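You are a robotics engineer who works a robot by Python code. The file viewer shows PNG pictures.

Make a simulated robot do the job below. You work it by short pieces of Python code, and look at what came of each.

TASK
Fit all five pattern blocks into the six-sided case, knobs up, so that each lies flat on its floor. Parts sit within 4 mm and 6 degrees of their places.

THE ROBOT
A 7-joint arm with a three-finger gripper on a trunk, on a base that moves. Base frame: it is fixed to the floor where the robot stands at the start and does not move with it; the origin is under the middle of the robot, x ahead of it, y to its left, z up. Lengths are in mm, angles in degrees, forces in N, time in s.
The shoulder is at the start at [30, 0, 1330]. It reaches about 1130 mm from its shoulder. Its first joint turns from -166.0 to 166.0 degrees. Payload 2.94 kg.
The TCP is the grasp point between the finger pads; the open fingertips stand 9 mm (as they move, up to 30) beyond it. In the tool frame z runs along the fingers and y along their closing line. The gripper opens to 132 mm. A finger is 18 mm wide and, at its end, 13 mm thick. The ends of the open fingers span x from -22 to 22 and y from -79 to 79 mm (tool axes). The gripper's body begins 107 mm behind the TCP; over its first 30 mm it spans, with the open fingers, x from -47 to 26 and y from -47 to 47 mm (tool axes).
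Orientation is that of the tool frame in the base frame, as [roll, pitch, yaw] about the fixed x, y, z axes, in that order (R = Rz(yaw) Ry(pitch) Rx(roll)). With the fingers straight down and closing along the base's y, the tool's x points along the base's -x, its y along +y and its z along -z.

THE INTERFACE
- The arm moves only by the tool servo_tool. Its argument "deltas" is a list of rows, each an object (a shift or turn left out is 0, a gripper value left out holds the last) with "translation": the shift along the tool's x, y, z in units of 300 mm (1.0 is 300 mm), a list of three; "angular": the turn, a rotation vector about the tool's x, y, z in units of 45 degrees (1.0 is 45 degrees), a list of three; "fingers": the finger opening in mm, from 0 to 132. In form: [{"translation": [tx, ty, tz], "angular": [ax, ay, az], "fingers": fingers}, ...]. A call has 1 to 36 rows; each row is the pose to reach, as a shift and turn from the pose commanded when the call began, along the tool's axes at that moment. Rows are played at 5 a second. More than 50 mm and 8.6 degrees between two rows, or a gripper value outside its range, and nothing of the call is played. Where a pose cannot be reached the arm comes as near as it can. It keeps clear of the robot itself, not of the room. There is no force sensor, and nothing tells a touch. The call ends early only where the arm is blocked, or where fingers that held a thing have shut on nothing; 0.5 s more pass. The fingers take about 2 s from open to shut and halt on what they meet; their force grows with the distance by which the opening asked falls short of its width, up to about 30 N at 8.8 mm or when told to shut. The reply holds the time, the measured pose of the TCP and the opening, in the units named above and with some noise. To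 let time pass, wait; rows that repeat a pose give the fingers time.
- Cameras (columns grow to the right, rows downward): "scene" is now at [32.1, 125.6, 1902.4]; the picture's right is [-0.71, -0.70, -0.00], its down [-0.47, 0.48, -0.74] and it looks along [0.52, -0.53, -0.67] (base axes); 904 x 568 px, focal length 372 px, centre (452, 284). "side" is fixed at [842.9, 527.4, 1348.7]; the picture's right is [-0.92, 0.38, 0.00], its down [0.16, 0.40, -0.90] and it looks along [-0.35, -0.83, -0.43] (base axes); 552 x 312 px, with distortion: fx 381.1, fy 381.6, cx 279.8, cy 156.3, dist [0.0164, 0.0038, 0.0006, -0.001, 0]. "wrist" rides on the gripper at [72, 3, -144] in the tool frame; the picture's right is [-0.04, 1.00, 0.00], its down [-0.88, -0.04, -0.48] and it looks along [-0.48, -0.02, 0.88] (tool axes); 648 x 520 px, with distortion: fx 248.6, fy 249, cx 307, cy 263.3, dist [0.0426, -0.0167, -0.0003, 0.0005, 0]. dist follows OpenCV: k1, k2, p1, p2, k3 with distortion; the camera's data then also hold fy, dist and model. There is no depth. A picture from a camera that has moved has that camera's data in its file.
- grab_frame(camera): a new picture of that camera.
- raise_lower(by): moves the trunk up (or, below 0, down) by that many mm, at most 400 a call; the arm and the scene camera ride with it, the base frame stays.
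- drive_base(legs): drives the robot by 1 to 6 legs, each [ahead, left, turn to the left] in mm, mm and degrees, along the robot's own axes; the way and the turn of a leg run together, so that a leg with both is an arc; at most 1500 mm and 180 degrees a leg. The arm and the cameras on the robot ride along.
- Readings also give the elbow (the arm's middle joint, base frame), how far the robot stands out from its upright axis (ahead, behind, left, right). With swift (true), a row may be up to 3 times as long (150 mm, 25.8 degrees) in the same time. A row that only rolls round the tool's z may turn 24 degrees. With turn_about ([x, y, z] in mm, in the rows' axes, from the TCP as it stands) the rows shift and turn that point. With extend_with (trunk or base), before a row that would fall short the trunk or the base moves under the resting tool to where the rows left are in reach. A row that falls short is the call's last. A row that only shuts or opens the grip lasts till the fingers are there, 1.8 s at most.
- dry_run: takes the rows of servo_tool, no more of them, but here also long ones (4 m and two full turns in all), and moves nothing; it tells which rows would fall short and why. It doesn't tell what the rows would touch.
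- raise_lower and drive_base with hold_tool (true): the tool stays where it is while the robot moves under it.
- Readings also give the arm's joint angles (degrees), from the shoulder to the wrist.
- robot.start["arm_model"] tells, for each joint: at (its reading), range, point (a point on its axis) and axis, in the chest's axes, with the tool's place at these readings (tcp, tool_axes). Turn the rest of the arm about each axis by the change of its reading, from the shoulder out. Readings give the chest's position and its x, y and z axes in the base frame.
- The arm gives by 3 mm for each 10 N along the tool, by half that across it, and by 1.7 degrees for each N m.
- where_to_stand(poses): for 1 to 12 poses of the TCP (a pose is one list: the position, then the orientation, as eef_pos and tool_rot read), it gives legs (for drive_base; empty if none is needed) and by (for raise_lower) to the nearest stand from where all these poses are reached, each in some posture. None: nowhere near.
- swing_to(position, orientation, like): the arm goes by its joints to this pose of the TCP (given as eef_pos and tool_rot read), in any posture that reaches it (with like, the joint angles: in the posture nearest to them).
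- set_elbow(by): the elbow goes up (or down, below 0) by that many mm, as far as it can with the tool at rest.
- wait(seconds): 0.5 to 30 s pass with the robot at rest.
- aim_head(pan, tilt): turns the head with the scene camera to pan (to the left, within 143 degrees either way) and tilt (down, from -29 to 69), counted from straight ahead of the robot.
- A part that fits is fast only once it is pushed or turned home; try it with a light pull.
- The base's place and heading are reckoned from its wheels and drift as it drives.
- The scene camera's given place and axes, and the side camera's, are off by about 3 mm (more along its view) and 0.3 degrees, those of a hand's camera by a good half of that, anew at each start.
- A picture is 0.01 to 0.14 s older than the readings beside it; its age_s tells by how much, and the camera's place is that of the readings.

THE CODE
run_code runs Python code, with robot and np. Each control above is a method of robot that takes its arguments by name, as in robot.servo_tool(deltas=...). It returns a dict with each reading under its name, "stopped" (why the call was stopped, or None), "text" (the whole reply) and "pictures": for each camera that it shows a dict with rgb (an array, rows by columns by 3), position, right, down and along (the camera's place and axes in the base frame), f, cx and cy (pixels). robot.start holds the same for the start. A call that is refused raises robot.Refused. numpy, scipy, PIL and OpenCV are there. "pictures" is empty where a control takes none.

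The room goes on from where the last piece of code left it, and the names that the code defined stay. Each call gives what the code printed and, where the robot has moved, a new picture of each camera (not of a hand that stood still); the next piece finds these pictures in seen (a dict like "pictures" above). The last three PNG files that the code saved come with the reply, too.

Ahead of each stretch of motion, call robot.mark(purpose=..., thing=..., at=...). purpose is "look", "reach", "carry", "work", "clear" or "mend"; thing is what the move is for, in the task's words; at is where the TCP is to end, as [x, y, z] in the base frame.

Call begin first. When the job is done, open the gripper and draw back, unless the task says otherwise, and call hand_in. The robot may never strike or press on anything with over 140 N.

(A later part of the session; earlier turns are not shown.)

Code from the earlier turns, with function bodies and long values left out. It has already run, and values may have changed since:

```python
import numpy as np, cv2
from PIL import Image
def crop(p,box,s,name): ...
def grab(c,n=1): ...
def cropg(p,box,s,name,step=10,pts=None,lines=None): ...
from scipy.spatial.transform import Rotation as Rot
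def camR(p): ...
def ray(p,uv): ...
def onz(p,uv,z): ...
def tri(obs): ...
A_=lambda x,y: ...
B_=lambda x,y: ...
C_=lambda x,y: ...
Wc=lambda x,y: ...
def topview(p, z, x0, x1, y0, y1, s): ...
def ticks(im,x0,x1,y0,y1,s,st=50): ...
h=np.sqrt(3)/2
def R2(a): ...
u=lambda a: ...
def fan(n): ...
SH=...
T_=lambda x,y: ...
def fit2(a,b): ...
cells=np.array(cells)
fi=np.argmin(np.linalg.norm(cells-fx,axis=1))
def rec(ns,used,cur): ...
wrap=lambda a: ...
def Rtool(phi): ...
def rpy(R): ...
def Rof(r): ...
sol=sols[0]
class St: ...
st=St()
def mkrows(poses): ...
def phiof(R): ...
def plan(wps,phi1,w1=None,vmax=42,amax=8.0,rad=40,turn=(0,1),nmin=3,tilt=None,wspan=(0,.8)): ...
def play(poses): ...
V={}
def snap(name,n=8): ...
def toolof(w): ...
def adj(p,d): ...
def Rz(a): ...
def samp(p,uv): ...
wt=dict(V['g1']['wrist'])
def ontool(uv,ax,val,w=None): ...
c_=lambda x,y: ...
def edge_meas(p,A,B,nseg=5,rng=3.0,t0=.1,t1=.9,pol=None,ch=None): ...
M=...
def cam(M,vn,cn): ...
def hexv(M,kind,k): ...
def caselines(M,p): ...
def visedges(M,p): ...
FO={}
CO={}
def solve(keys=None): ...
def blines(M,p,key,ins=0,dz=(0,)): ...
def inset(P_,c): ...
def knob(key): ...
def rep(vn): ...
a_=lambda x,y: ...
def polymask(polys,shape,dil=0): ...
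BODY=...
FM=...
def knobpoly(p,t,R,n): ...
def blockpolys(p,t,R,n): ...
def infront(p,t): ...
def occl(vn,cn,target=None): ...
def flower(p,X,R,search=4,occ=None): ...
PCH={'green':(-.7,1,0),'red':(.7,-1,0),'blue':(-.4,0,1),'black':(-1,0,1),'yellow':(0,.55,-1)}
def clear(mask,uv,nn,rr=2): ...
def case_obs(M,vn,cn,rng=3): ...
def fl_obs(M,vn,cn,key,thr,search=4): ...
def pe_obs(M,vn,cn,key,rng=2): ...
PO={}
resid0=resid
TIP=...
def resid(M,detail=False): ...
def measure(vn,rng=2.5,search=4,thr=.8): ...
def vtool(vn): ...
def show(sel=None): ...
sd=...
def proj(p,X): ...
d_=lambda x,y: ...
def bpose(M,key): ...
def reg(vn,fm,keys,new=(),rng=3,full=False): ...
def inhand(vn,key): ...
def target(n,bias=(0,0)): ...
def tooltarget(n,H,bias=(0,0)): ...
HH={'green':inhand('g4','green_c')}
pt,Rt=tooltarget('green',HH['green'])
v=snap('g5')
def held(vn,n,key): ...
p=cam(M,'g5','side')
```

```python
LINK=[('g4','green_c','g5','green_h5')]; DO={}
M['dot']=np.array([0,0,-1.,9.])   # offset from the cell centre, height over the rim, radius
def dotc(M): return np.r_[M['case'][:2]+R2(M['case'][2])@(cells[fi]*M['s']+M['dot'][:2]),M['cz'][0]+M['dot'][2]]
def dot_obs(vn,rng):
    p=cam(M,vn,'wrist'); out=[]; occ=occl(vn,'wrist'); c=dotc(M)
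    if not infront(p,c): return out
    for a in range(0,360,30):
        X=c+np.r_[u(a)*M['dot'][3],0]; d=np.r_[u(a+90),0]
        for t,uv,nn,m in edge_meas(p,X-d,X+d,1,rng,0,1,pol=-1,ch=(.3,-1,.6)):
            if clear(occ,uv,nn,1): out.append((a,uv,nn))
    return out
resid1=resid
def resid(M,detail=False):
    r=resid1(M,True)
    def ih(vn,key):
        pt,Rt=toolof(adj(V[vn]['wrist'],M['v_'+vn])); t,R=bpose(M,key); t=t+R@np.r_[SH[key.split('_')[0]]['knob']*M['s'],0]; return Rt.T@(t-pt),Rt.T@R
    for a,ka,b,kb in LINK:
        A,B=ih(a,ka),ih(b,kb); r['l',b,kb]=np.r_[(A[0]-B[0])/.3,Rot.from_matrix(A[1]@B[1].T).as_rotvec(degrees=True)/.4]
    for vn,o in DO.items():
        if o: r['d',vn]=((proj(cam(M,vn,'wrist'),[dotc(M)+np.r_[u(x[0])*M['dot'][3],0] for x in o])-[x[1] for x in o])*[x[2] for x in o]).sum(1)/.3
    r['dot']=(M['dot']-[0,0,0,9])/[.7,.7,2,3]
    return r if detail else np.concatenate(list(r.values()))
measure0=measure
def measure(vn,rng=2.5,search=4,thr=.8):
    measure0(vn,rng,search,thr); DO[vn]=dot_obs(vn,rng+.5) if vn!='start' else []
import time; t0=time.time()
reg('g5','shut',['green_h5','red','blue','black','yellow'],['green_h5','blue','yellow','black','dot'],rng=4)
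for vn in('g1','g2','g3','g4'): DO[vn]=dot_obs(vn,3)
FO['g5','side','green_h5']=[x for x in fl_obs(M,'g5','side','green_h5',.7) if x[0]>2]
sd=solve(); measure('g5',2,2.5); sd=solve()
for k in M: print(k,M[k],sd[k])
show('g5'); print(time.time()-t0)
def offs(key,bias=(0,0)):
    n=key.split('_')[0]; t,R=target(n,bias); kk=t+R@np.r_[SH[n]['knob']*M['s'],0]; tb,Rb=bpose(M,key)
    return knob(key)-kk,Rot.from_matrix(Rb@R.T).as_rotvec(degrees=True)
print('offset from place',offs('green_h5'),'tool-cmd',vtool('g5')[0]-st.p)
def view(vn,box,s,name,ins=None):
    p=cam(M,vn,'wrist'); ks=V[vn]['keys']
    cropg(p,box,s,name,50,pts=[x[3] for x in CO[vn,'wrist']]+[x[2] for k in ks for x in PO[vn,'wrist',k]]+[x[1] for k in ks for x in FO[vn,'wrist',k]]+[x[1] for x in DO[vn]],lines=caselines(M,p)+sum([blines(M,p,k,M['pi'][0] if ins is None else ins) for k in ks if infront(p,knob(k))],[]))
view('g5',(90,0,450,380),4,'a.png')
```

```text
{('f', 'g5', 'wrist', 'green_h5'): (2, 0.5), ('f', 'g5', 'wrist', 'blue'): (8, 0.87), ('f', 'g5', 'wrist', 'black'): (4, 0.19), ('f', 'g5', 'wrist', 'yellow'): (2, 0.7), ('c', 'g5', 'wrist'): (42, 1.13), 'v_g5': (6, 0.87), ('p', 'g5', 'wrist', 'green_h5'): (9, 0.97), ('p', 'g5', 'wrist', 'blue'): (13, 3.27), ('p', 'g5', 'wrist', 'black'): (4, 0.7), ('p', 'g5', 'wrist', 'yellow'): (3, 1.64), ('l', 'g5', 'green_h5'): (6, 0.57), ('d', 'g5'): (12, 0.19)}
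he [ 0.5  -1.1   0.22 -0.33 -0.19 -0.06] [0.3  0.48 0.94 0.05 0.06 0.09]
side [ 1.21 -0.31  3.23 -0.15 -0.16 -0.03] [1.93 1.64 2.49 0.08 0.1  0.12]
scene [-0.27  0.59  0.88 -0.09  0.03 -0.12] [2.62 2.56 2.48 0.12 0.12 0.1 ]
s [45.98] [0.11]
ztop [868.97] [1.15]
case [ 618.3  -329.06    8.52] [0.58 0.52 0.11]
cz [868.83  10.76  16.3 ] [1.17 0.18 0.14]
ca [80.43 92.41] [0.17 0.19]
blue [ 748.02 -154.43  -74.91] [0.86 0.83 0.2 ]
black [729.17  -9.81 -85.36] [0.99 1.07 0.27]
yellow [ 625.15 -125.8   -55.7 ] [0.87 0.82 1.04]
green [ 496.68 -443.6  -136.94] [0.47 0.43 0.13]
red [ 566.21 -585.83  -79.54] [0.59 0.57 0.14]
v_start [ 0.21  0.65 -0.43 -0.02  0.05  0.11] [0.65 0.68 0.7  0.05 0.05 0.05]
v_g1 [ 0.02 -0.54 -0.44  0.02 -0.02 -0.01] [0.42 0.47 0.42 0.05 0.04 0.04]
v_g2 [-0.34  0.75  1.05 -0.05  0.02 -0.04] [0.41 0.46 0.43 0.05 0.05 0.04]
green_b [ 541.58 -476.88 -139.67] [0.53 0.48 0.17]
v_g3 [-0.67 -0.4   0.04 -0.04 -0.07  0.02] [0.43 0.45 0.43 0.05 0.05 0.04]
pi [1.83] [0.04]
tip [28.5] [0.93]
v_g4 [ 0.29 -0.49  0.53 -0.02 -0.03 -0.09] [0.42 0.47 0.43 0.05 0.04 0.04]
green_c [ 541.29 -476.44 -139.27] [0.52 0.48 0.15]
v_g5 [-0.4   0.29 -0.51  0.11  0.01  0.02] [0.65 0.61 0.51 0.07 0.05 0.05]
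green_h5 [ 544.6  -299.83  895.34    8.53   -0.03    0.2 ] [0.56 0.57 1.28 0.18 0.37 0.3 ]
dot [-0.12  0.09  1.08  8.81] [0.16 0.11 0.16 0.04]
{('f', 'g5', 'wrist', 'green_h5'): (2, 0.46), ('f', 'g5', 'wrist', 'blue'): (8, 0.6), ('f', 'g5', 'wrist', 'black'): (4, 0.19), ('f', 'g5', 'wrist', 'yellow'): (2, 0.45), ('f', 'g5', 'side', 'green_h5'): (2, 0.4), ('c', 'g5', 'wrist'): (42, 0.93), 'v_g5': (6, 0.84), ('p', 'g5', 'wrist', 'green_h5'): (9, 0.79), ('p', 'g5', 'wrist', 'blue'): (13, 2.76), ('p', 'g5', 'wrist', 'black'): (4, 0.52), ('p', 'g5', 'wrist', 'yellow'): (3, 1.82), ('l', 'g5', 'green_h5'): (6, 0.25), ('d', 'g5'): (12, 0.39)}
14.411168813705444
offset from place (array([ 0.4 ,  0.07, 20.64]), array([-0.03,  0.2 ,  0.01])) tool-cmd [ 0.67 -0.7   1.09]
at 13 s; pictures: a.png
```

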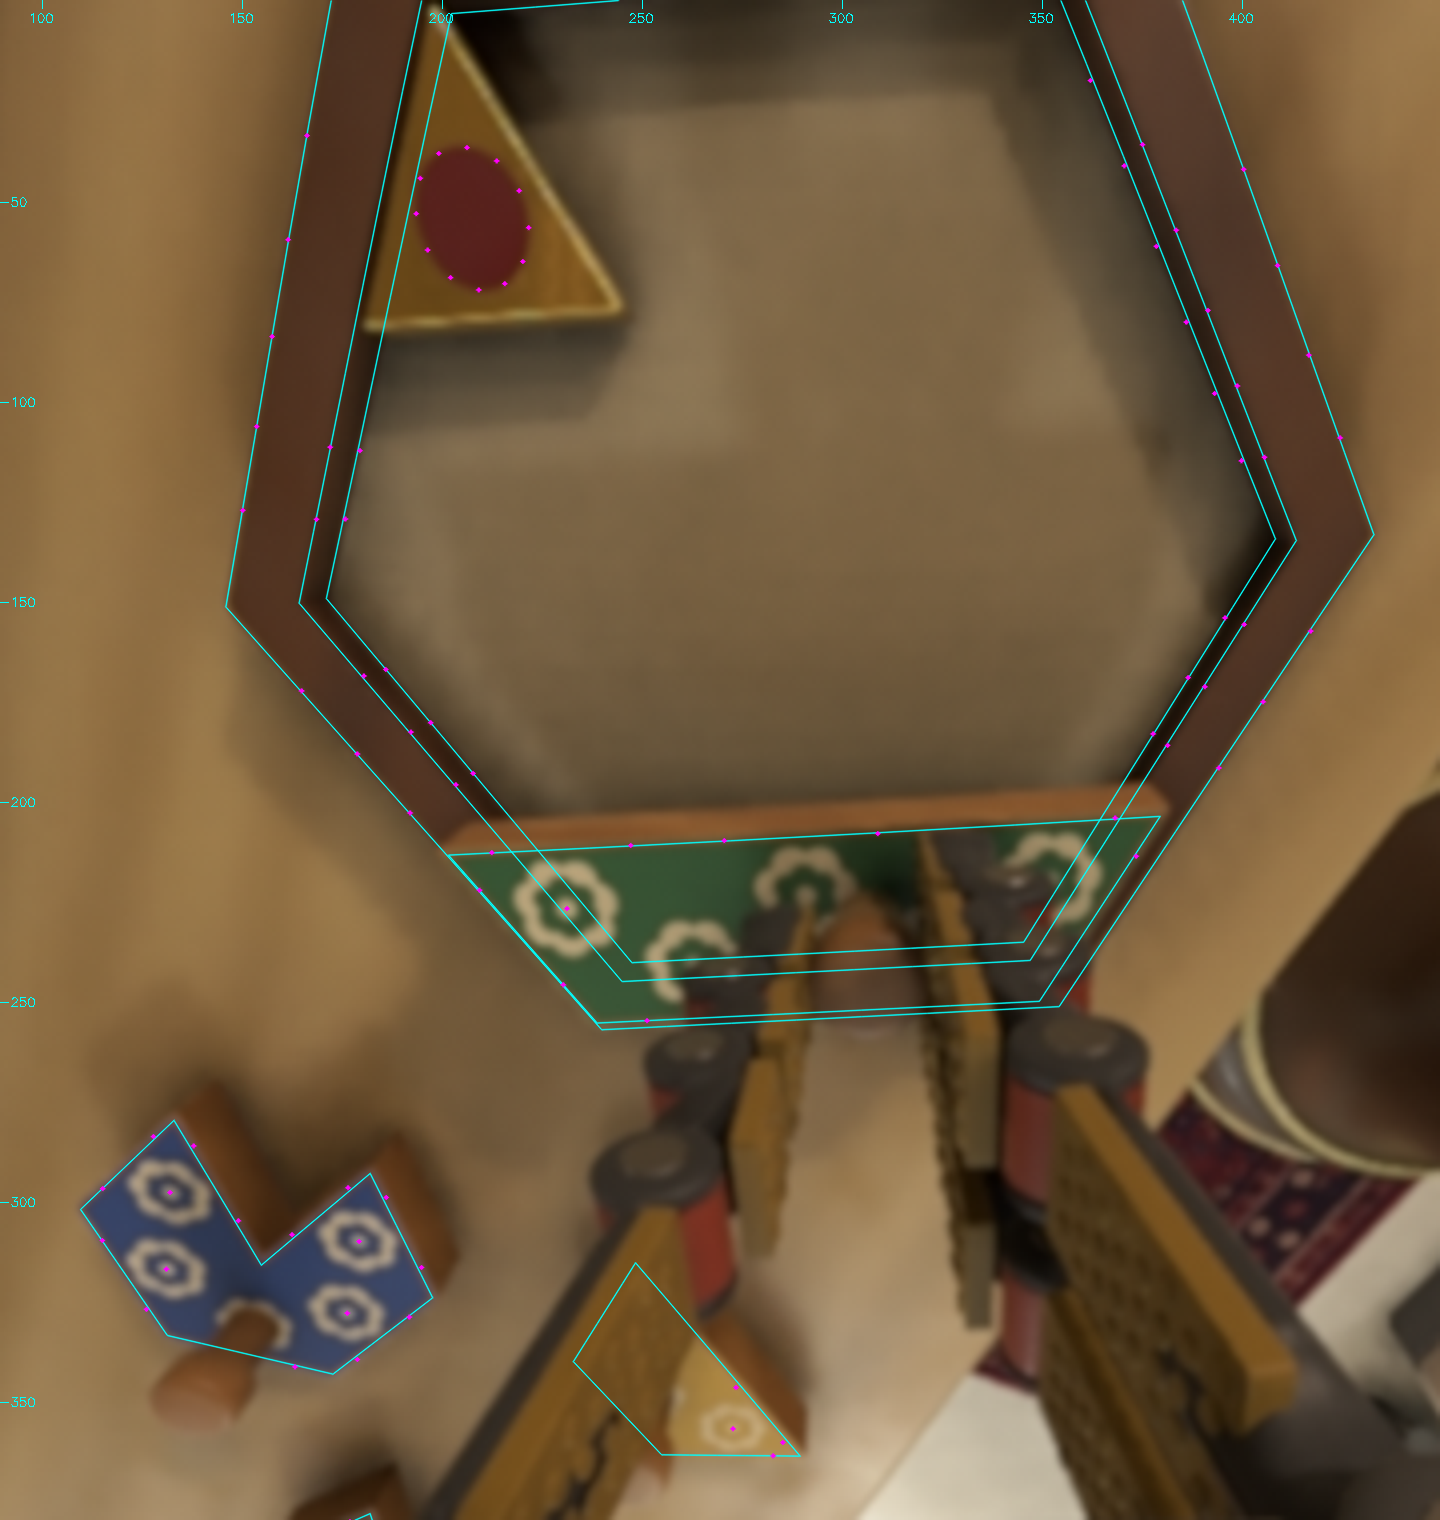

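```python
def nudge(dp,dphi=0,n=4,w=None,lat_first=True):
    out=[]
    for i in range(1,n+1):
        f=i/n; fz=f*f*(3-2*f)*.5+.5*f; fl=min(1,f*2.5) if lat_first else fz
        out.append((st.p+np.array(dp)*[fl,fl,fz],Rz(dphi*fl)@st.R,w))
    return out
def look_held(vn,n,prev,others,rng=3):
    snap(vn); M['v_'+vn]=np.zeros(6); key=f'{n}_h{vn}'; held(vn,n,key); LINK.append((*prev,vn,key))
    reg(vn,'shut',[key]+others,[key],rng=rng); o=offs(key)
    print(vn,'offset from place',*o,'tool-cmd',vtool(vn)[0]-st.p,Rot.from_matrix(vtool(vn)[1]@st.R.T).as_rotvec(degrees=True)); return key,o
robot.mark(purpose='carry',thing='green pattern block',at=(st.p+[0,0,-20.6]).tolist())
r=play(nudge([-.4,0,-12.5]))
key,o=look_held('g6','green',('g4','green_c'),['red','blue','black','yellow'])
view('g6',(90,0,450,380),4,'a.png')
p=cam(M,'g6','side');cropg(p,(185,135,285,215),12,'b.png')
```

```text
rows 4 stopped None t 14.4 cmd [ 597.22 -269.6   919.16] meas [597.6, -268.7, 921.9] rot err [ 0.1  -0.25 -0.25] width 20.2 j [25.4, 40.5, 33.6, 74.7, 0.1, 30.8, -123.2] chest [7.9, -1.4, 1333.2]
{('f', 'g6', 'wrist', 'green_hg6'): (2, 0.52), ('f', 'g6', 'wrist', 'blue'): (8, 0.67), ('f', 'g6', 'wrist', 'black'): (2, 0.12), ('f', 'g6', 'wrist', 'yellow'): (2, 0.25), ('c', 'g6', 'wrist'): (44, 0.88), 'v_g6': (6, 0.68), ('p', 'g6', 'wrist', 'green_hg6'): (9, 1.19), ('p', 'g6', 'wrist', 'blue'): (13, 2.76), ('p', 'g6', 'wrist', 'black'): (3, 0.85), ('p', 'g6', 'wrist', 'yellow'): (4, 1.66), ('l', 'g6', 'green_hg6'): (6, 0.79), ('d', 'g6'): (12, 0.62)}
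g6 offset from place [-0.17  0.81 10.08] [ 0.27 -0.33 -0.18] tool-cmd [0.62 0.13 2.76] [-0.14 -0.21 -0.13]
at 14 s; pictures: scene, wrist, side, a.png, b.png
```

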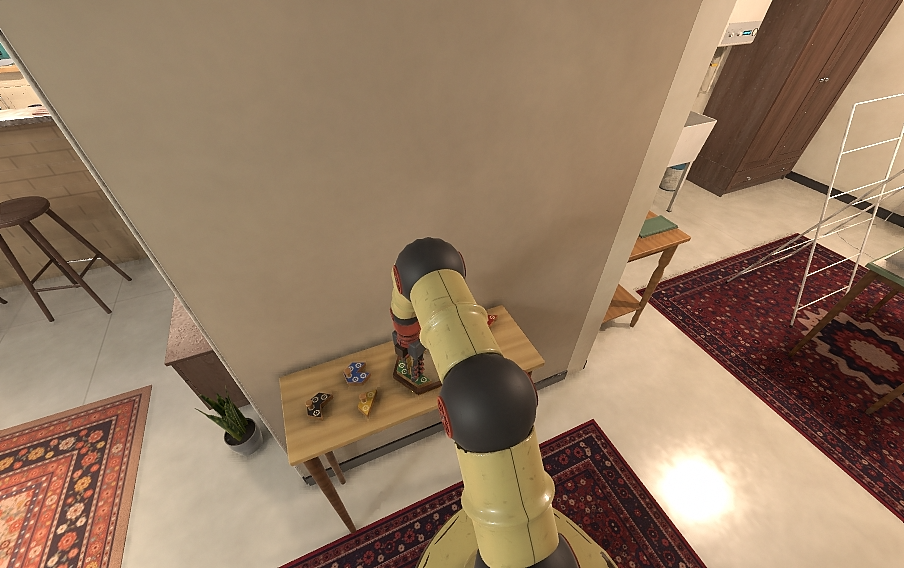

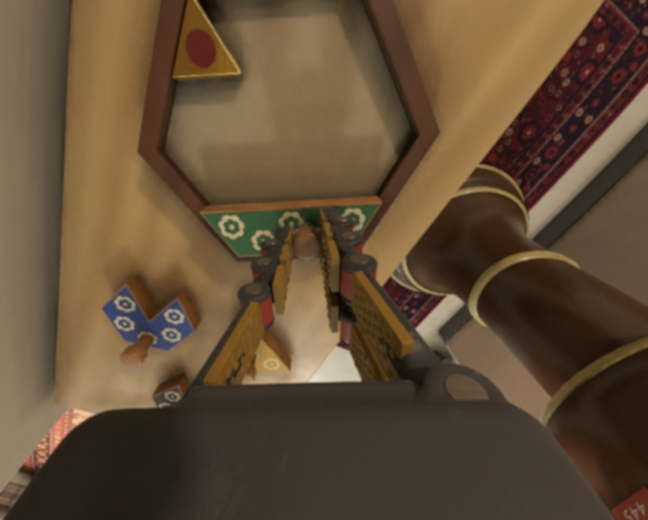

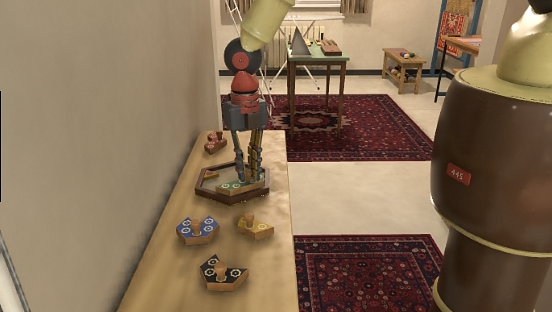

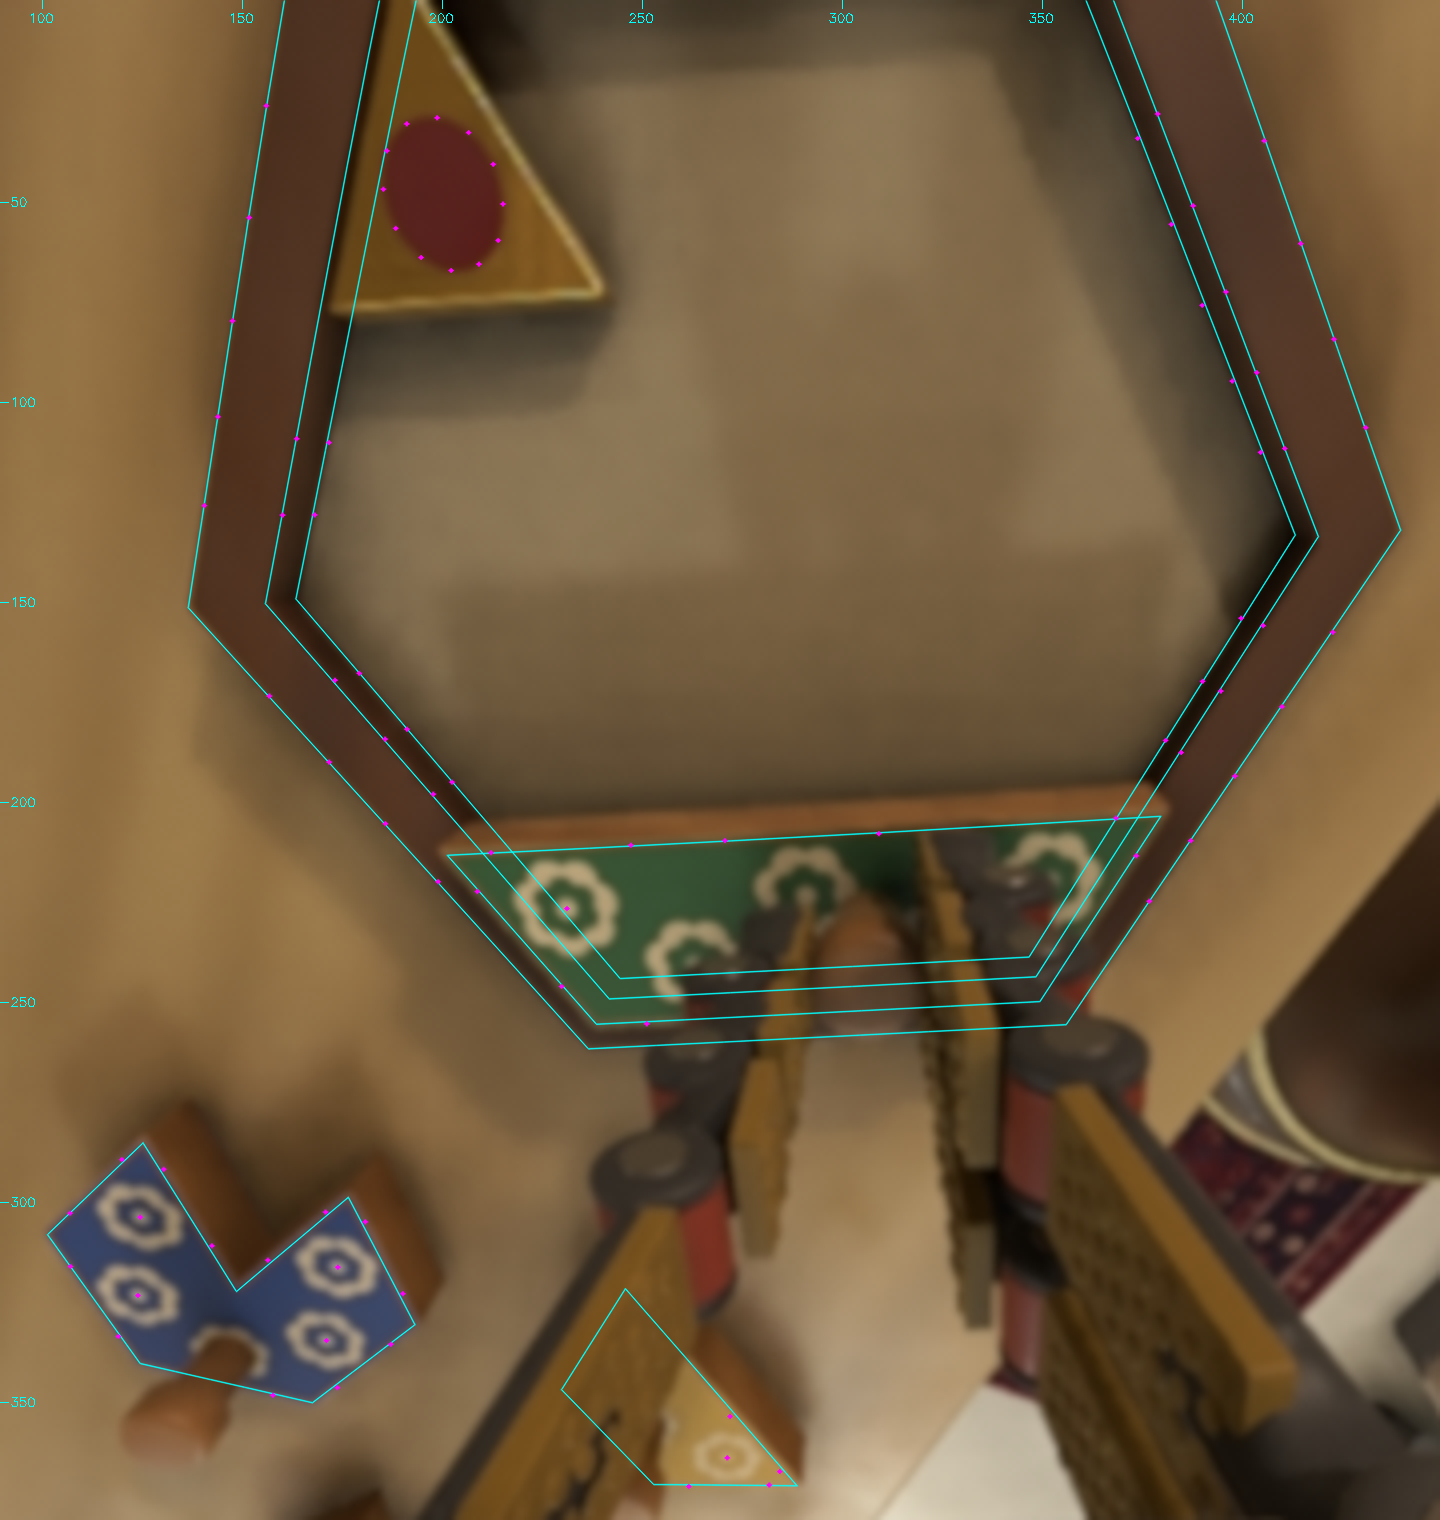

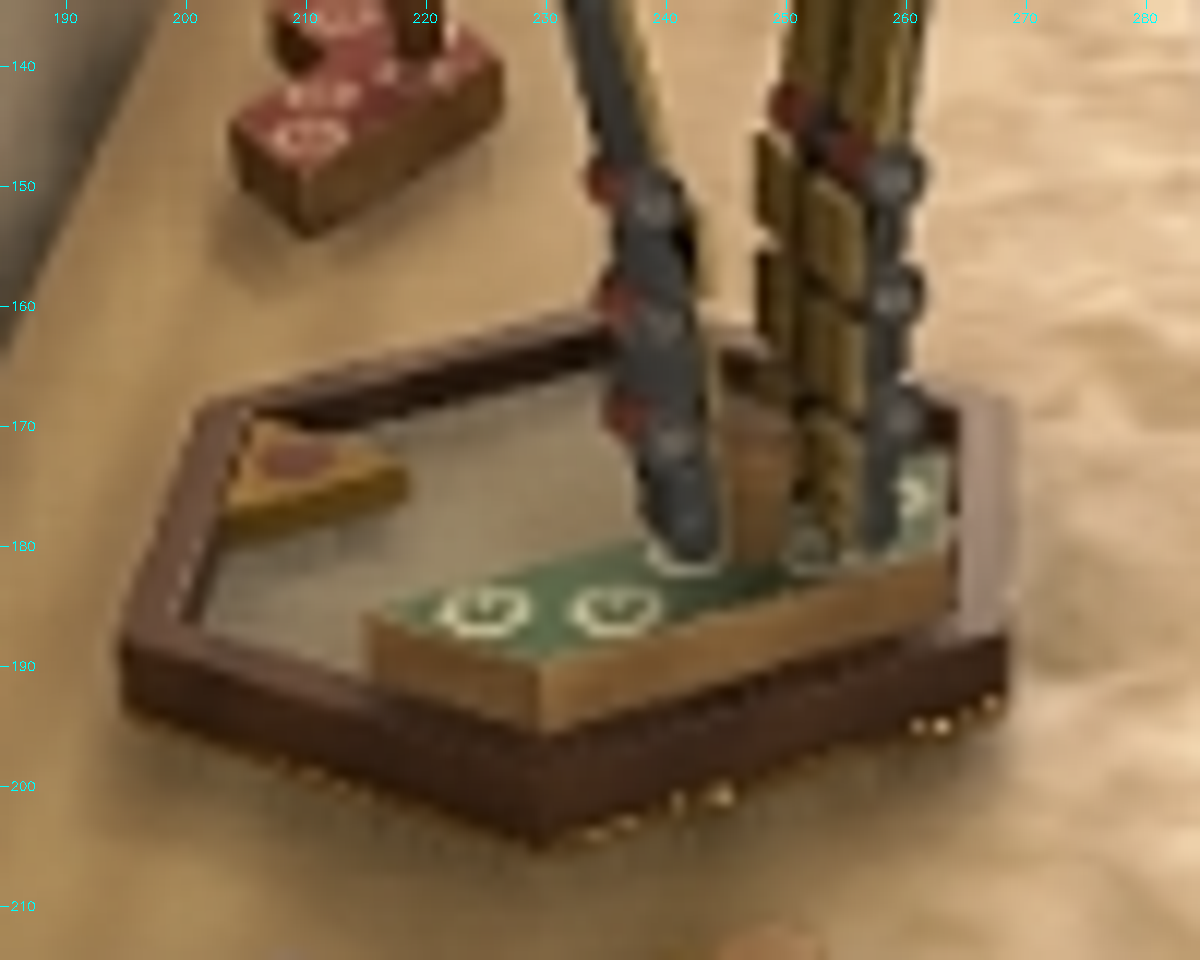

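```python
print(FO['g4','wrist','green_c'],FO['g5','wrist','green_h5'],FO['g6','wrist','green_hg6'])
a=V['g5']['wrist']['rgb'].astype(np.float32).mean(2); b=V['g6']['wrist']['rgb'].astype(np.float32).mean(2)
def shift(a,b,box):
    x0,y0,x1,y1=box; w=np.eye(2,3,dtype=np.float32)
    cc,w=cv2.findTransformECC(a[y0:y1,x0:x1].copy(),b[y0:y1,x0:x1].copy(),w,cv2.MOTION_TRANSLATION,(3,100,1e-6),None,1); return round(cc,3),w[:,2]
for nm,bx_ in dict(f4=(217,214,246,240),f2=(277,211,303,226),f0=(345,207,366,228),thumb=(240,283,272,305),fing=(345,255,375,275)).items(): print(nm,shift(a,b,bx_))
w=grab('wrist',8); c=w['rgb'].astype(np.float32).mean(2); print('since',shift(b,c,(175,20,245,85)),shift(b,c,(100,280,200,350)),toolof(w)[0]-st.p)
# wood inset from a fine top view of the held block and the blue one
p=cam(M,'g6','wrist'); t,R=bpose(M,'green_hg6')
def prof(p,t,R,a,b,t0,t1):
    a=np.array(a)*M['s'];b=np.array(b)*M['s']; d=(b-a)/np.linalg.norm(b-a); ni=np.array([-d[1],d[0]]); o=np.arange(-3,5.01,.5)
    X=np.array([[t+R@np.r_[a+(b-a)*tt+ni*oo,0] for oo in o] for tt in np.linspace(t0,t1,15)])
    return np.c_[o,samp(p,proj(p,X.reshape(-1,3)).reshape(15,-1,2)).mean(0)]
print(prof(p,t,R,(3,0),(2.5,h),.68,.85).T.round(1))
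```

```text
[(4, array([231.21, 226.63]), 0.9591043591499329)] [(4, array([231.25, 226.63]), 0.9603635668754578)] [(4, array([231.26, 226.64]), 0.9597914218902588)]
f4 (0.987, array([ 0.01, -0.03], dtype=float32))
f2 (1.0, array([-0.01,  0.03], dtype=float32))
f0 (1.0, array([0.  , 0.01], dtype=float32))
thumb (0.995, array([0.04, 0.01], dtype=float32))
fing (0.986, array([ 0.06, -0.05], dtype=float32))
since (1.0, array([0., 0.], dtype=float32)) (1.0, array([-0.,  0.], dtype=float32)) [0.01 0.13 3.03]
[[-3.  -2.5 -2.  -1.5 -1.  -0.5  0.   0.5  1.   1.5  2.   2.5  3.   3.5  4.   4.5  5. ]
 [73.3 65.2 59.3 56.5 56.2 58.9 65.4 74.7 83.5 88.  86.4 79.3 70.9 64.6 60.5 58.6 58.1]
 [56.9 49.5 44.  41.1 40.6 43.2 49.8 60.4 72.2 81.5 86.4 86.8 85.5 84.6 84.4 84.8 85.1]
 [41.5 36.3 32.6 30.4 29.6 30.5 34.4 41.7 50.1 56.  58.1 56.6 54.2 53.  52.9 53.3 53.6]]
at 14 s; pictures: none, as the robot has not moved
```

```python
r=play(nudge([0,-.4,-10.8],dphi=.1))
key,o=look_held('g7','green',('g4','green_c'),['red','blue','black','yellow'])
print(FO['g7','wrist',key])
p=cam(M,'g7','wrist');cropg(p,(120,100,460,300),4,'a.png',50)
p=cam(M,'g7','side');cropg(p,(185,135,285,215),12,'b.png')
```

```text
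rows 4 stopped None t 15.4 cmd [ 597.22 -270.    908.36] meas [598.1, -268.4, 915.8] rot err [ 0.01 -0.36 -0.35] width 20.2 j [25.6, 41.4, 33.6, 74.0, 0.1, 30.6, -123.4] chest [5.1, -1.7, 1333.6]
{('f', 'g7', 'wrist', 'green_hg7'): (2, 0.5), ('f', 'g7', 'wrist', 'blue'): (8, 0.74), ('f', 'g7', 'wrist', 'yellow'): (2, 0.47), ('c', 'g7', 'wrist'): (46, 0.89), 'v_g7': (6, 1.17), ('p', 'g7', 'wrist', 'green_hg7'): (9, 1.18), ('p', 'g7', 'wrist', 'blue'): (13, 2.73), ('p', 'g7', 'wrist', 'black'): (2, 0.35), ('p', 'g7', 'wrist', 'yellow'): (3, 1.31), ('l', 'g7', 'green_hg7'): (6, 0.89), ('d', 'g7'): (12, 0.56)}
g7 offset from place [-0.7  -0.29  4.65] [ 0.25 -0.4  -0.18] tool-cmd [ 0.1  -0.56  8.06] [-0.17 -0.26 -0.24]
[(4, array([231.3 , 226.73]), 0.9596641063690186)]
at 15 s; pictures: scene, wrist, side, a.png, b.png
```

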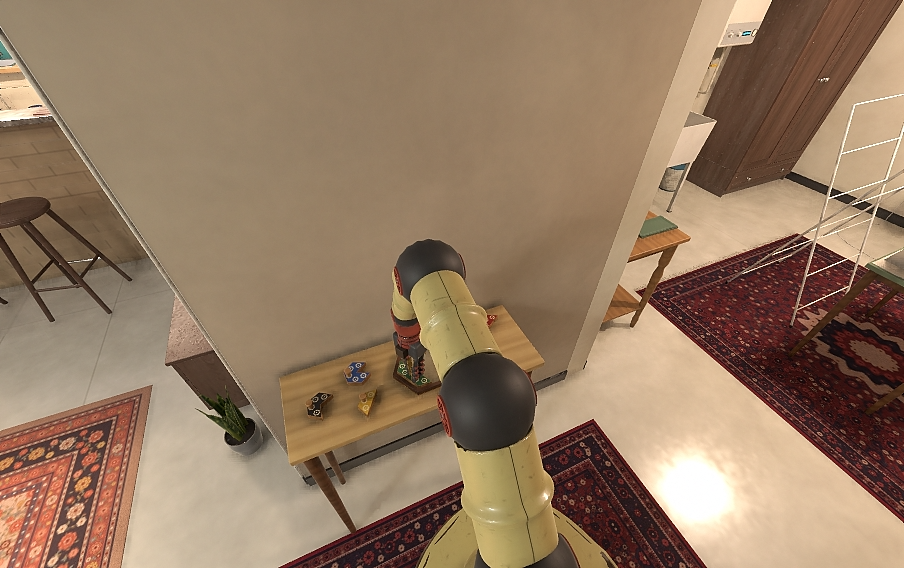

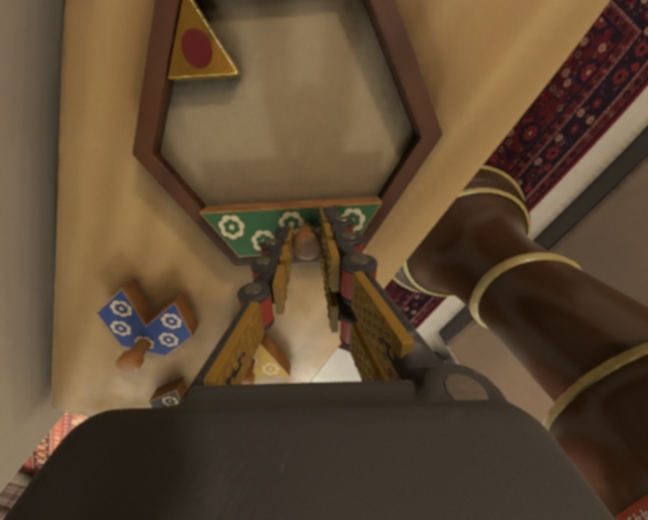

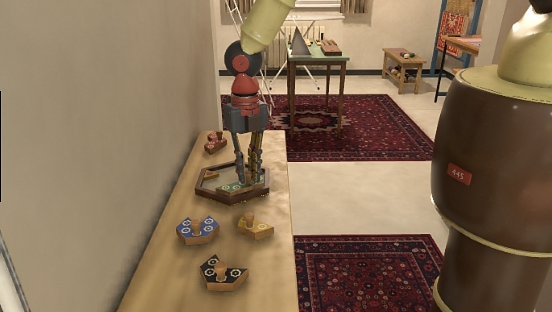

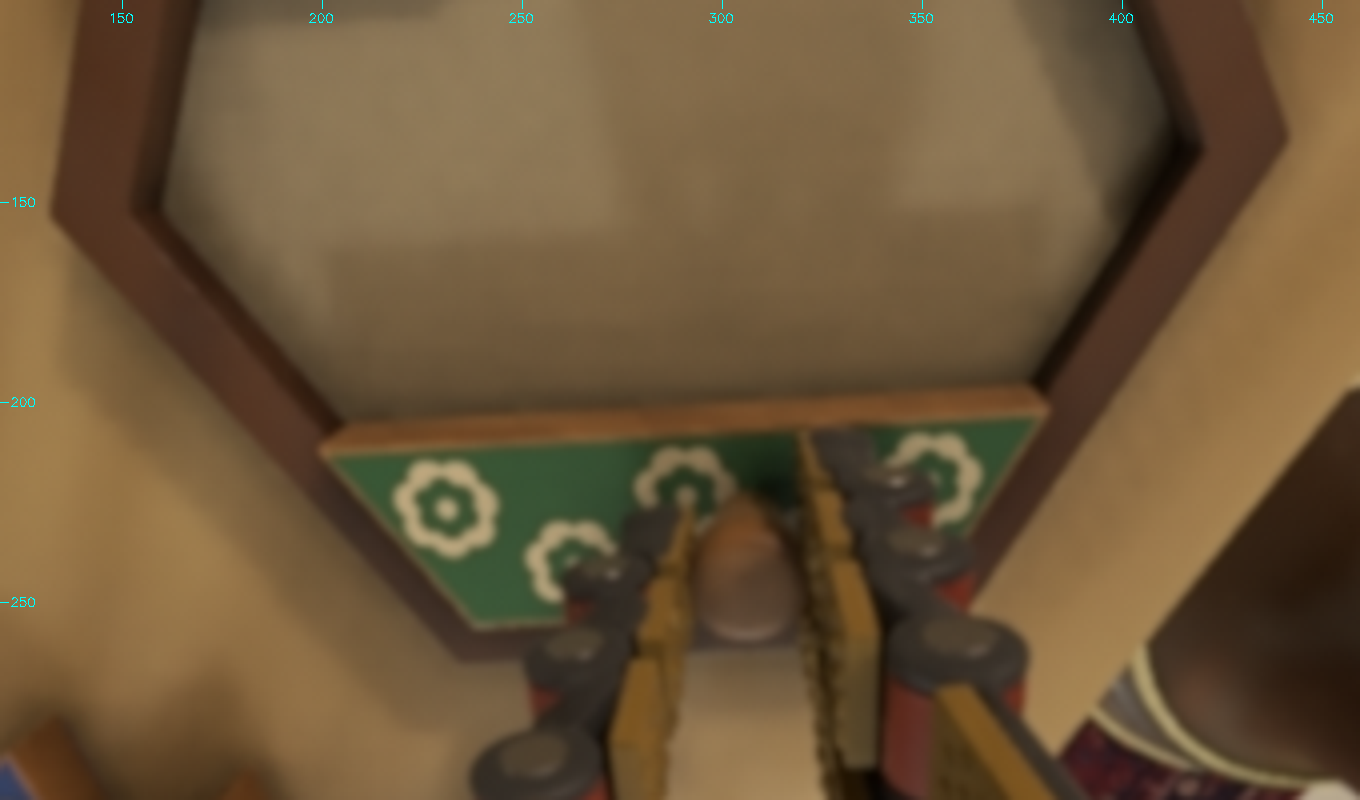

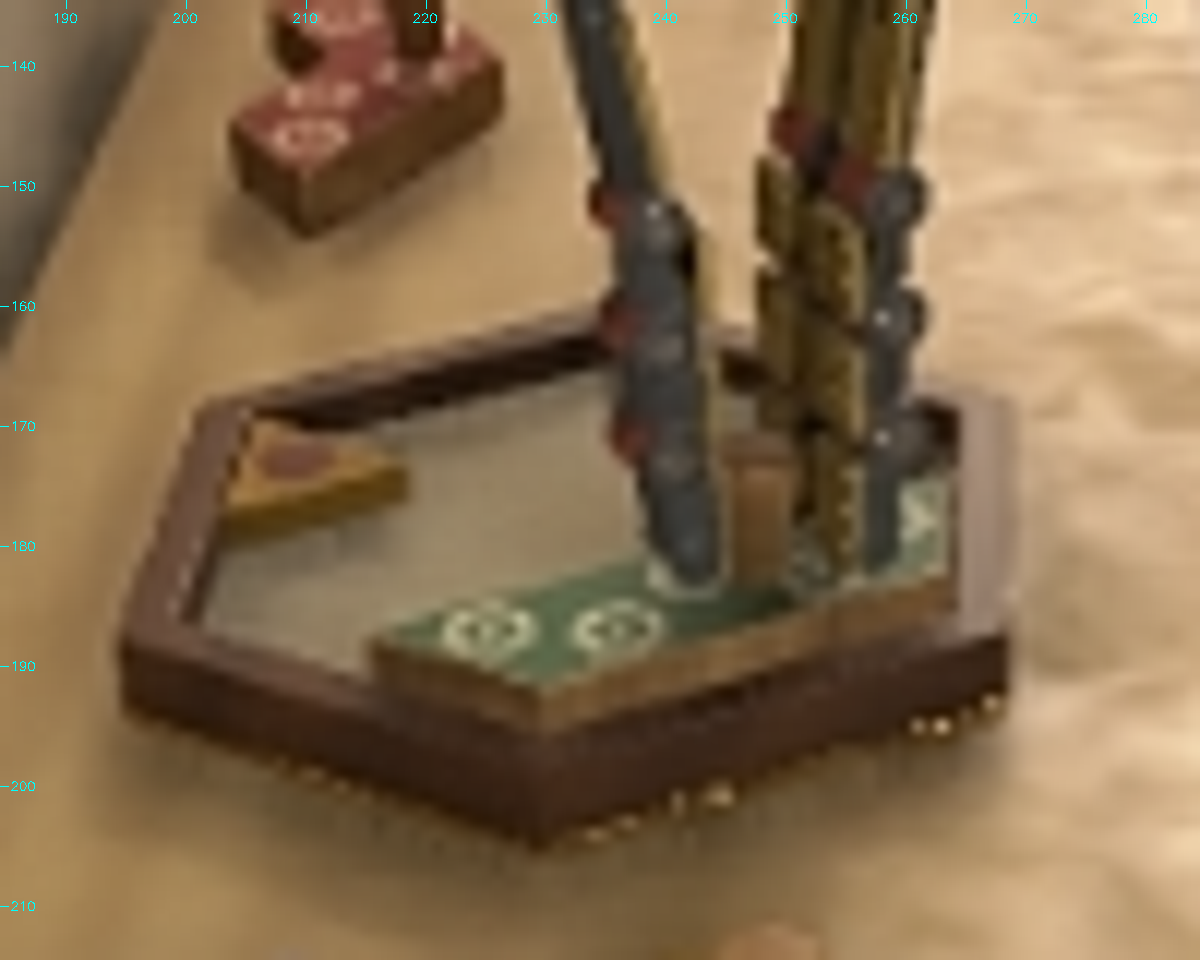

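```python
p=cam(M,'start','side')
for n,ei in(('black',4),('blue',3),('yellow',1),('yellow',2)):
    t,R=bpose(M,n); P_=inset(SH[n]['poly']*M['s'],.7)
    for e in range(len(P_)):
        a,b=t+R@np.r_[P_[e],0],t+R@np.r_[P_[(e+1)%len(P_)],0]; no=np.cross(b-a,[0,0,1]); no/=np.linalg.norm(no)
        d=p['position']-a; d[2]=0
        if no@d/np.linalg.norm(d)>.7:
            for tt,uv,nn,m in edge_meas(p,a-[0,0,19],b-[0,0,19],2,2.5,.15,.85,ch=(1,-1.2,0)):
                X=a+tt*(b-a); q=proj(p,[X-[0,0,19],X-[0,0,20]]); print(n,e,round(19+((uv-q[0])@nn)/((q[1]-q[0])@nn),2))
print('floor',M['cz'][0]-M['cz'][1],'green top',M[key][2])
```

```text
black 3 17.21
black 3 19.39
blue 3 15.29
blue 3 15.6
yellow 1 18.3
yellow 1 17.73
yellow 2 16.05
yellow 2 16.56
yellow 1 18.3
yellow 1 17.73
yellow 2 16.05
yellow 2 16.56
floor 858.0642218654076 green top 878.6447224566411
at 15 s; pictures: none, as the robot has not moved
```

```python
def face(p,a,b,z0=8,z1=-28,s=8):
    L=np.linalg.norm(b-a); ts=np.linspace(-.1,1.1,400); zs=z0-(np.arange(int((z0-z1)*s))+.5)/s
    X=a+ts[None,:,None]*(b-a)+zs[:,None,None]*np.array([0,0,1.])
    im=samp(p,proj(p,X.reshape(-1,3)).reshape(len(zs),-1,2)); im=(np.clip(im,0,255)/255)**.7*255; im=np.ascontiguousarray(im.astype(np.uint8))
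    for z in range(5,z1,-5):
        Y=int((z0-z)*s); cv2.line(im,(190,Y),(205,Y),(0,255,255),1); cv2.putText(im,str(z),(208,Y+4),0,.4,(0,255,255),1)
    return im
p=cam(M,'start','side'); ims=[]
for n,e in(('black',3),('blue',3),('yellow',1)):
    t,R=bpose(M,n); P_=inset(SH[n]['poly']*M['s'],.7); ims.append(face(p,t+R@np.r_[P_[e],0],t+R@np.r_[P_[e+1],0]))
row2=[face(p,hexv(M,'ot',0),hexv(M,'ot',1)),face(p,hexv(M,'it',3),hexv(M,'it',4)),face(p,hexv(M,'it',4),hexv(M,'it',5))]
pw=cam(M,'g7','wrist'); t,R=bpose(M,'blue'); P_=inset(SH['blue']['poly']*M['s'],.7)
row3=[face(pw,t+R@np.r_[P_[5],0],t+R@np.r_[P_[6],0]),face(cam(M,'g2','wrist'),hexv(M,'ot',3),hexv(M,'ot',4)),face(cam(M,'g1','wrist'),hexv(M,'it',5),hexv(M,'it',6))]
Image.fromarray(np.vstack([np.hstack(ims),np.hstack(row2),np.hstack(row3)])).save('a.png')
```

```text
at 15 s; pictures: a.png
```

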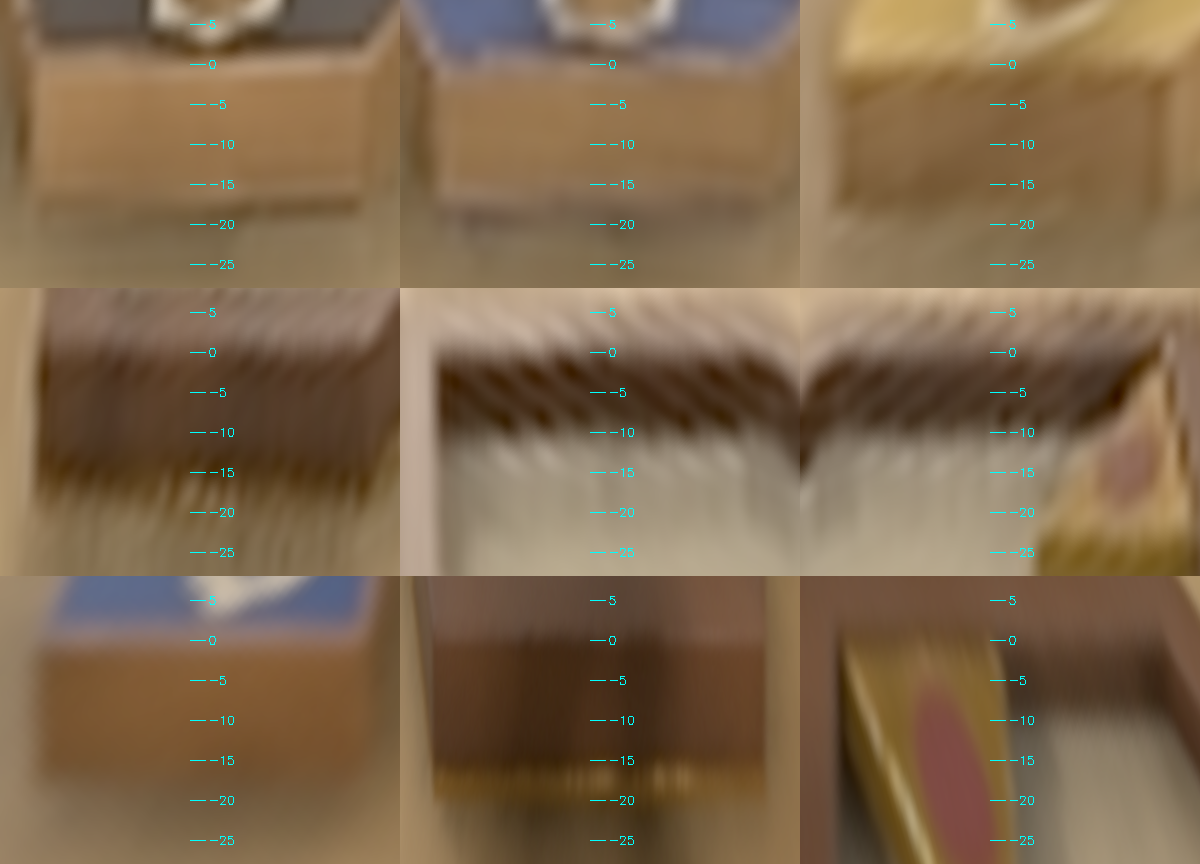

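```python
M['rise']=np.array([9.7])
def bpose(M,key):
    a=M[key]
    if len(a)==3: return np.r_[a[:2],M['ztop']+(M['rise'] if '_in' in key else 0)],Rz(a[2])
    return a[:3],Rot.from_rotvec([a[4],a[5],0],degrees=True).as_matrix()@Rz(a[3])
def target(n,bias=(0,0)):
    k,t=sol[n]; return np.r_[M['case'][:2]+R2(M['case'][2])@(t*M['s'])+bias,M['ztop']+M['rise']],Rz(M['case'][2]+60*k)
robot.mark(purpose='clear',thing='green pattern block',at=(st.p+[0,0,45]).tolist())
q=st.p+[.1,.3,5.3]
r=play([(st.p+[0,.15,3],st.R,None),(q,st.R,None),(q,st.R,40)])
k=knob('red')
robot.mark(purpose='reach',thing='red pattern block',at=[float(k[0]),float(k[1]),906.5])
r=play(plan([(st.p[0],st.p[1],972),(k[0]-1,k[1]+.7,968),(k[0]-1,k[1]+.7,938)],170,None,turn=(.08,.92),rad=30,tilt=(-.05,.25,0)))
v=snap('r1'); rep('r1')
t,R=target('green'); M['green_in']=np.r_[t[:2],phiof(R)]; M['v_r1']=np.zeros(6)
def overlay(vn,keys):
    p=cam(M,vn,'side'); cropg(p,(170,120,295,300),8,'b.png',lines=caselines(M,p)+sum([blines(M,p,n,.7) for n in keys],[]))
    p=cam(M,vn,'wrist'); cropg(p,(100,0,648,400),3,'a.png',50,lines=caselines(M,p)+sum([blines(M,p,n,1.8) for n in keys if infront(p,knob(n))],[]))
overlay('r1',['green_in','red','blue','black','yellow'])
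```

```text
rows 3 stopped None t 16.6 cmd [ 597.32 -269.7   913.66] meas [596.9, -270.5, 916.0] rot err [ 0.1  -0.25 -0.35] width 39.7 j [25.5, 41.2, 33.8, 74.3, 0.1, 30.4, -123.3] chest [6.4, -1.9, 1334.3]
rows 19 stopped None t 20.8 cmd [ 586.88 -592.82  938.  ] meas [588.1, -594.9, 939.2] rot err [ 0.05 -0.25 -0.1 ] width 39.7 j [47.0, 69.6, 13.2, 39.4, 0.2, 57.4, -37.0] chest [6.2, -5.0, 1334.0]
r1 tool [ 587.62 -594.86  941.3 ] phi 169.92 err [ 0.74 -2.05  3.3 ] [ 0.14 -0.11 -0.08] tilt [ 0.09  0.14 -0.  ]
at 21 s; pictures: scene, wrist, side, b.png, a.png
```

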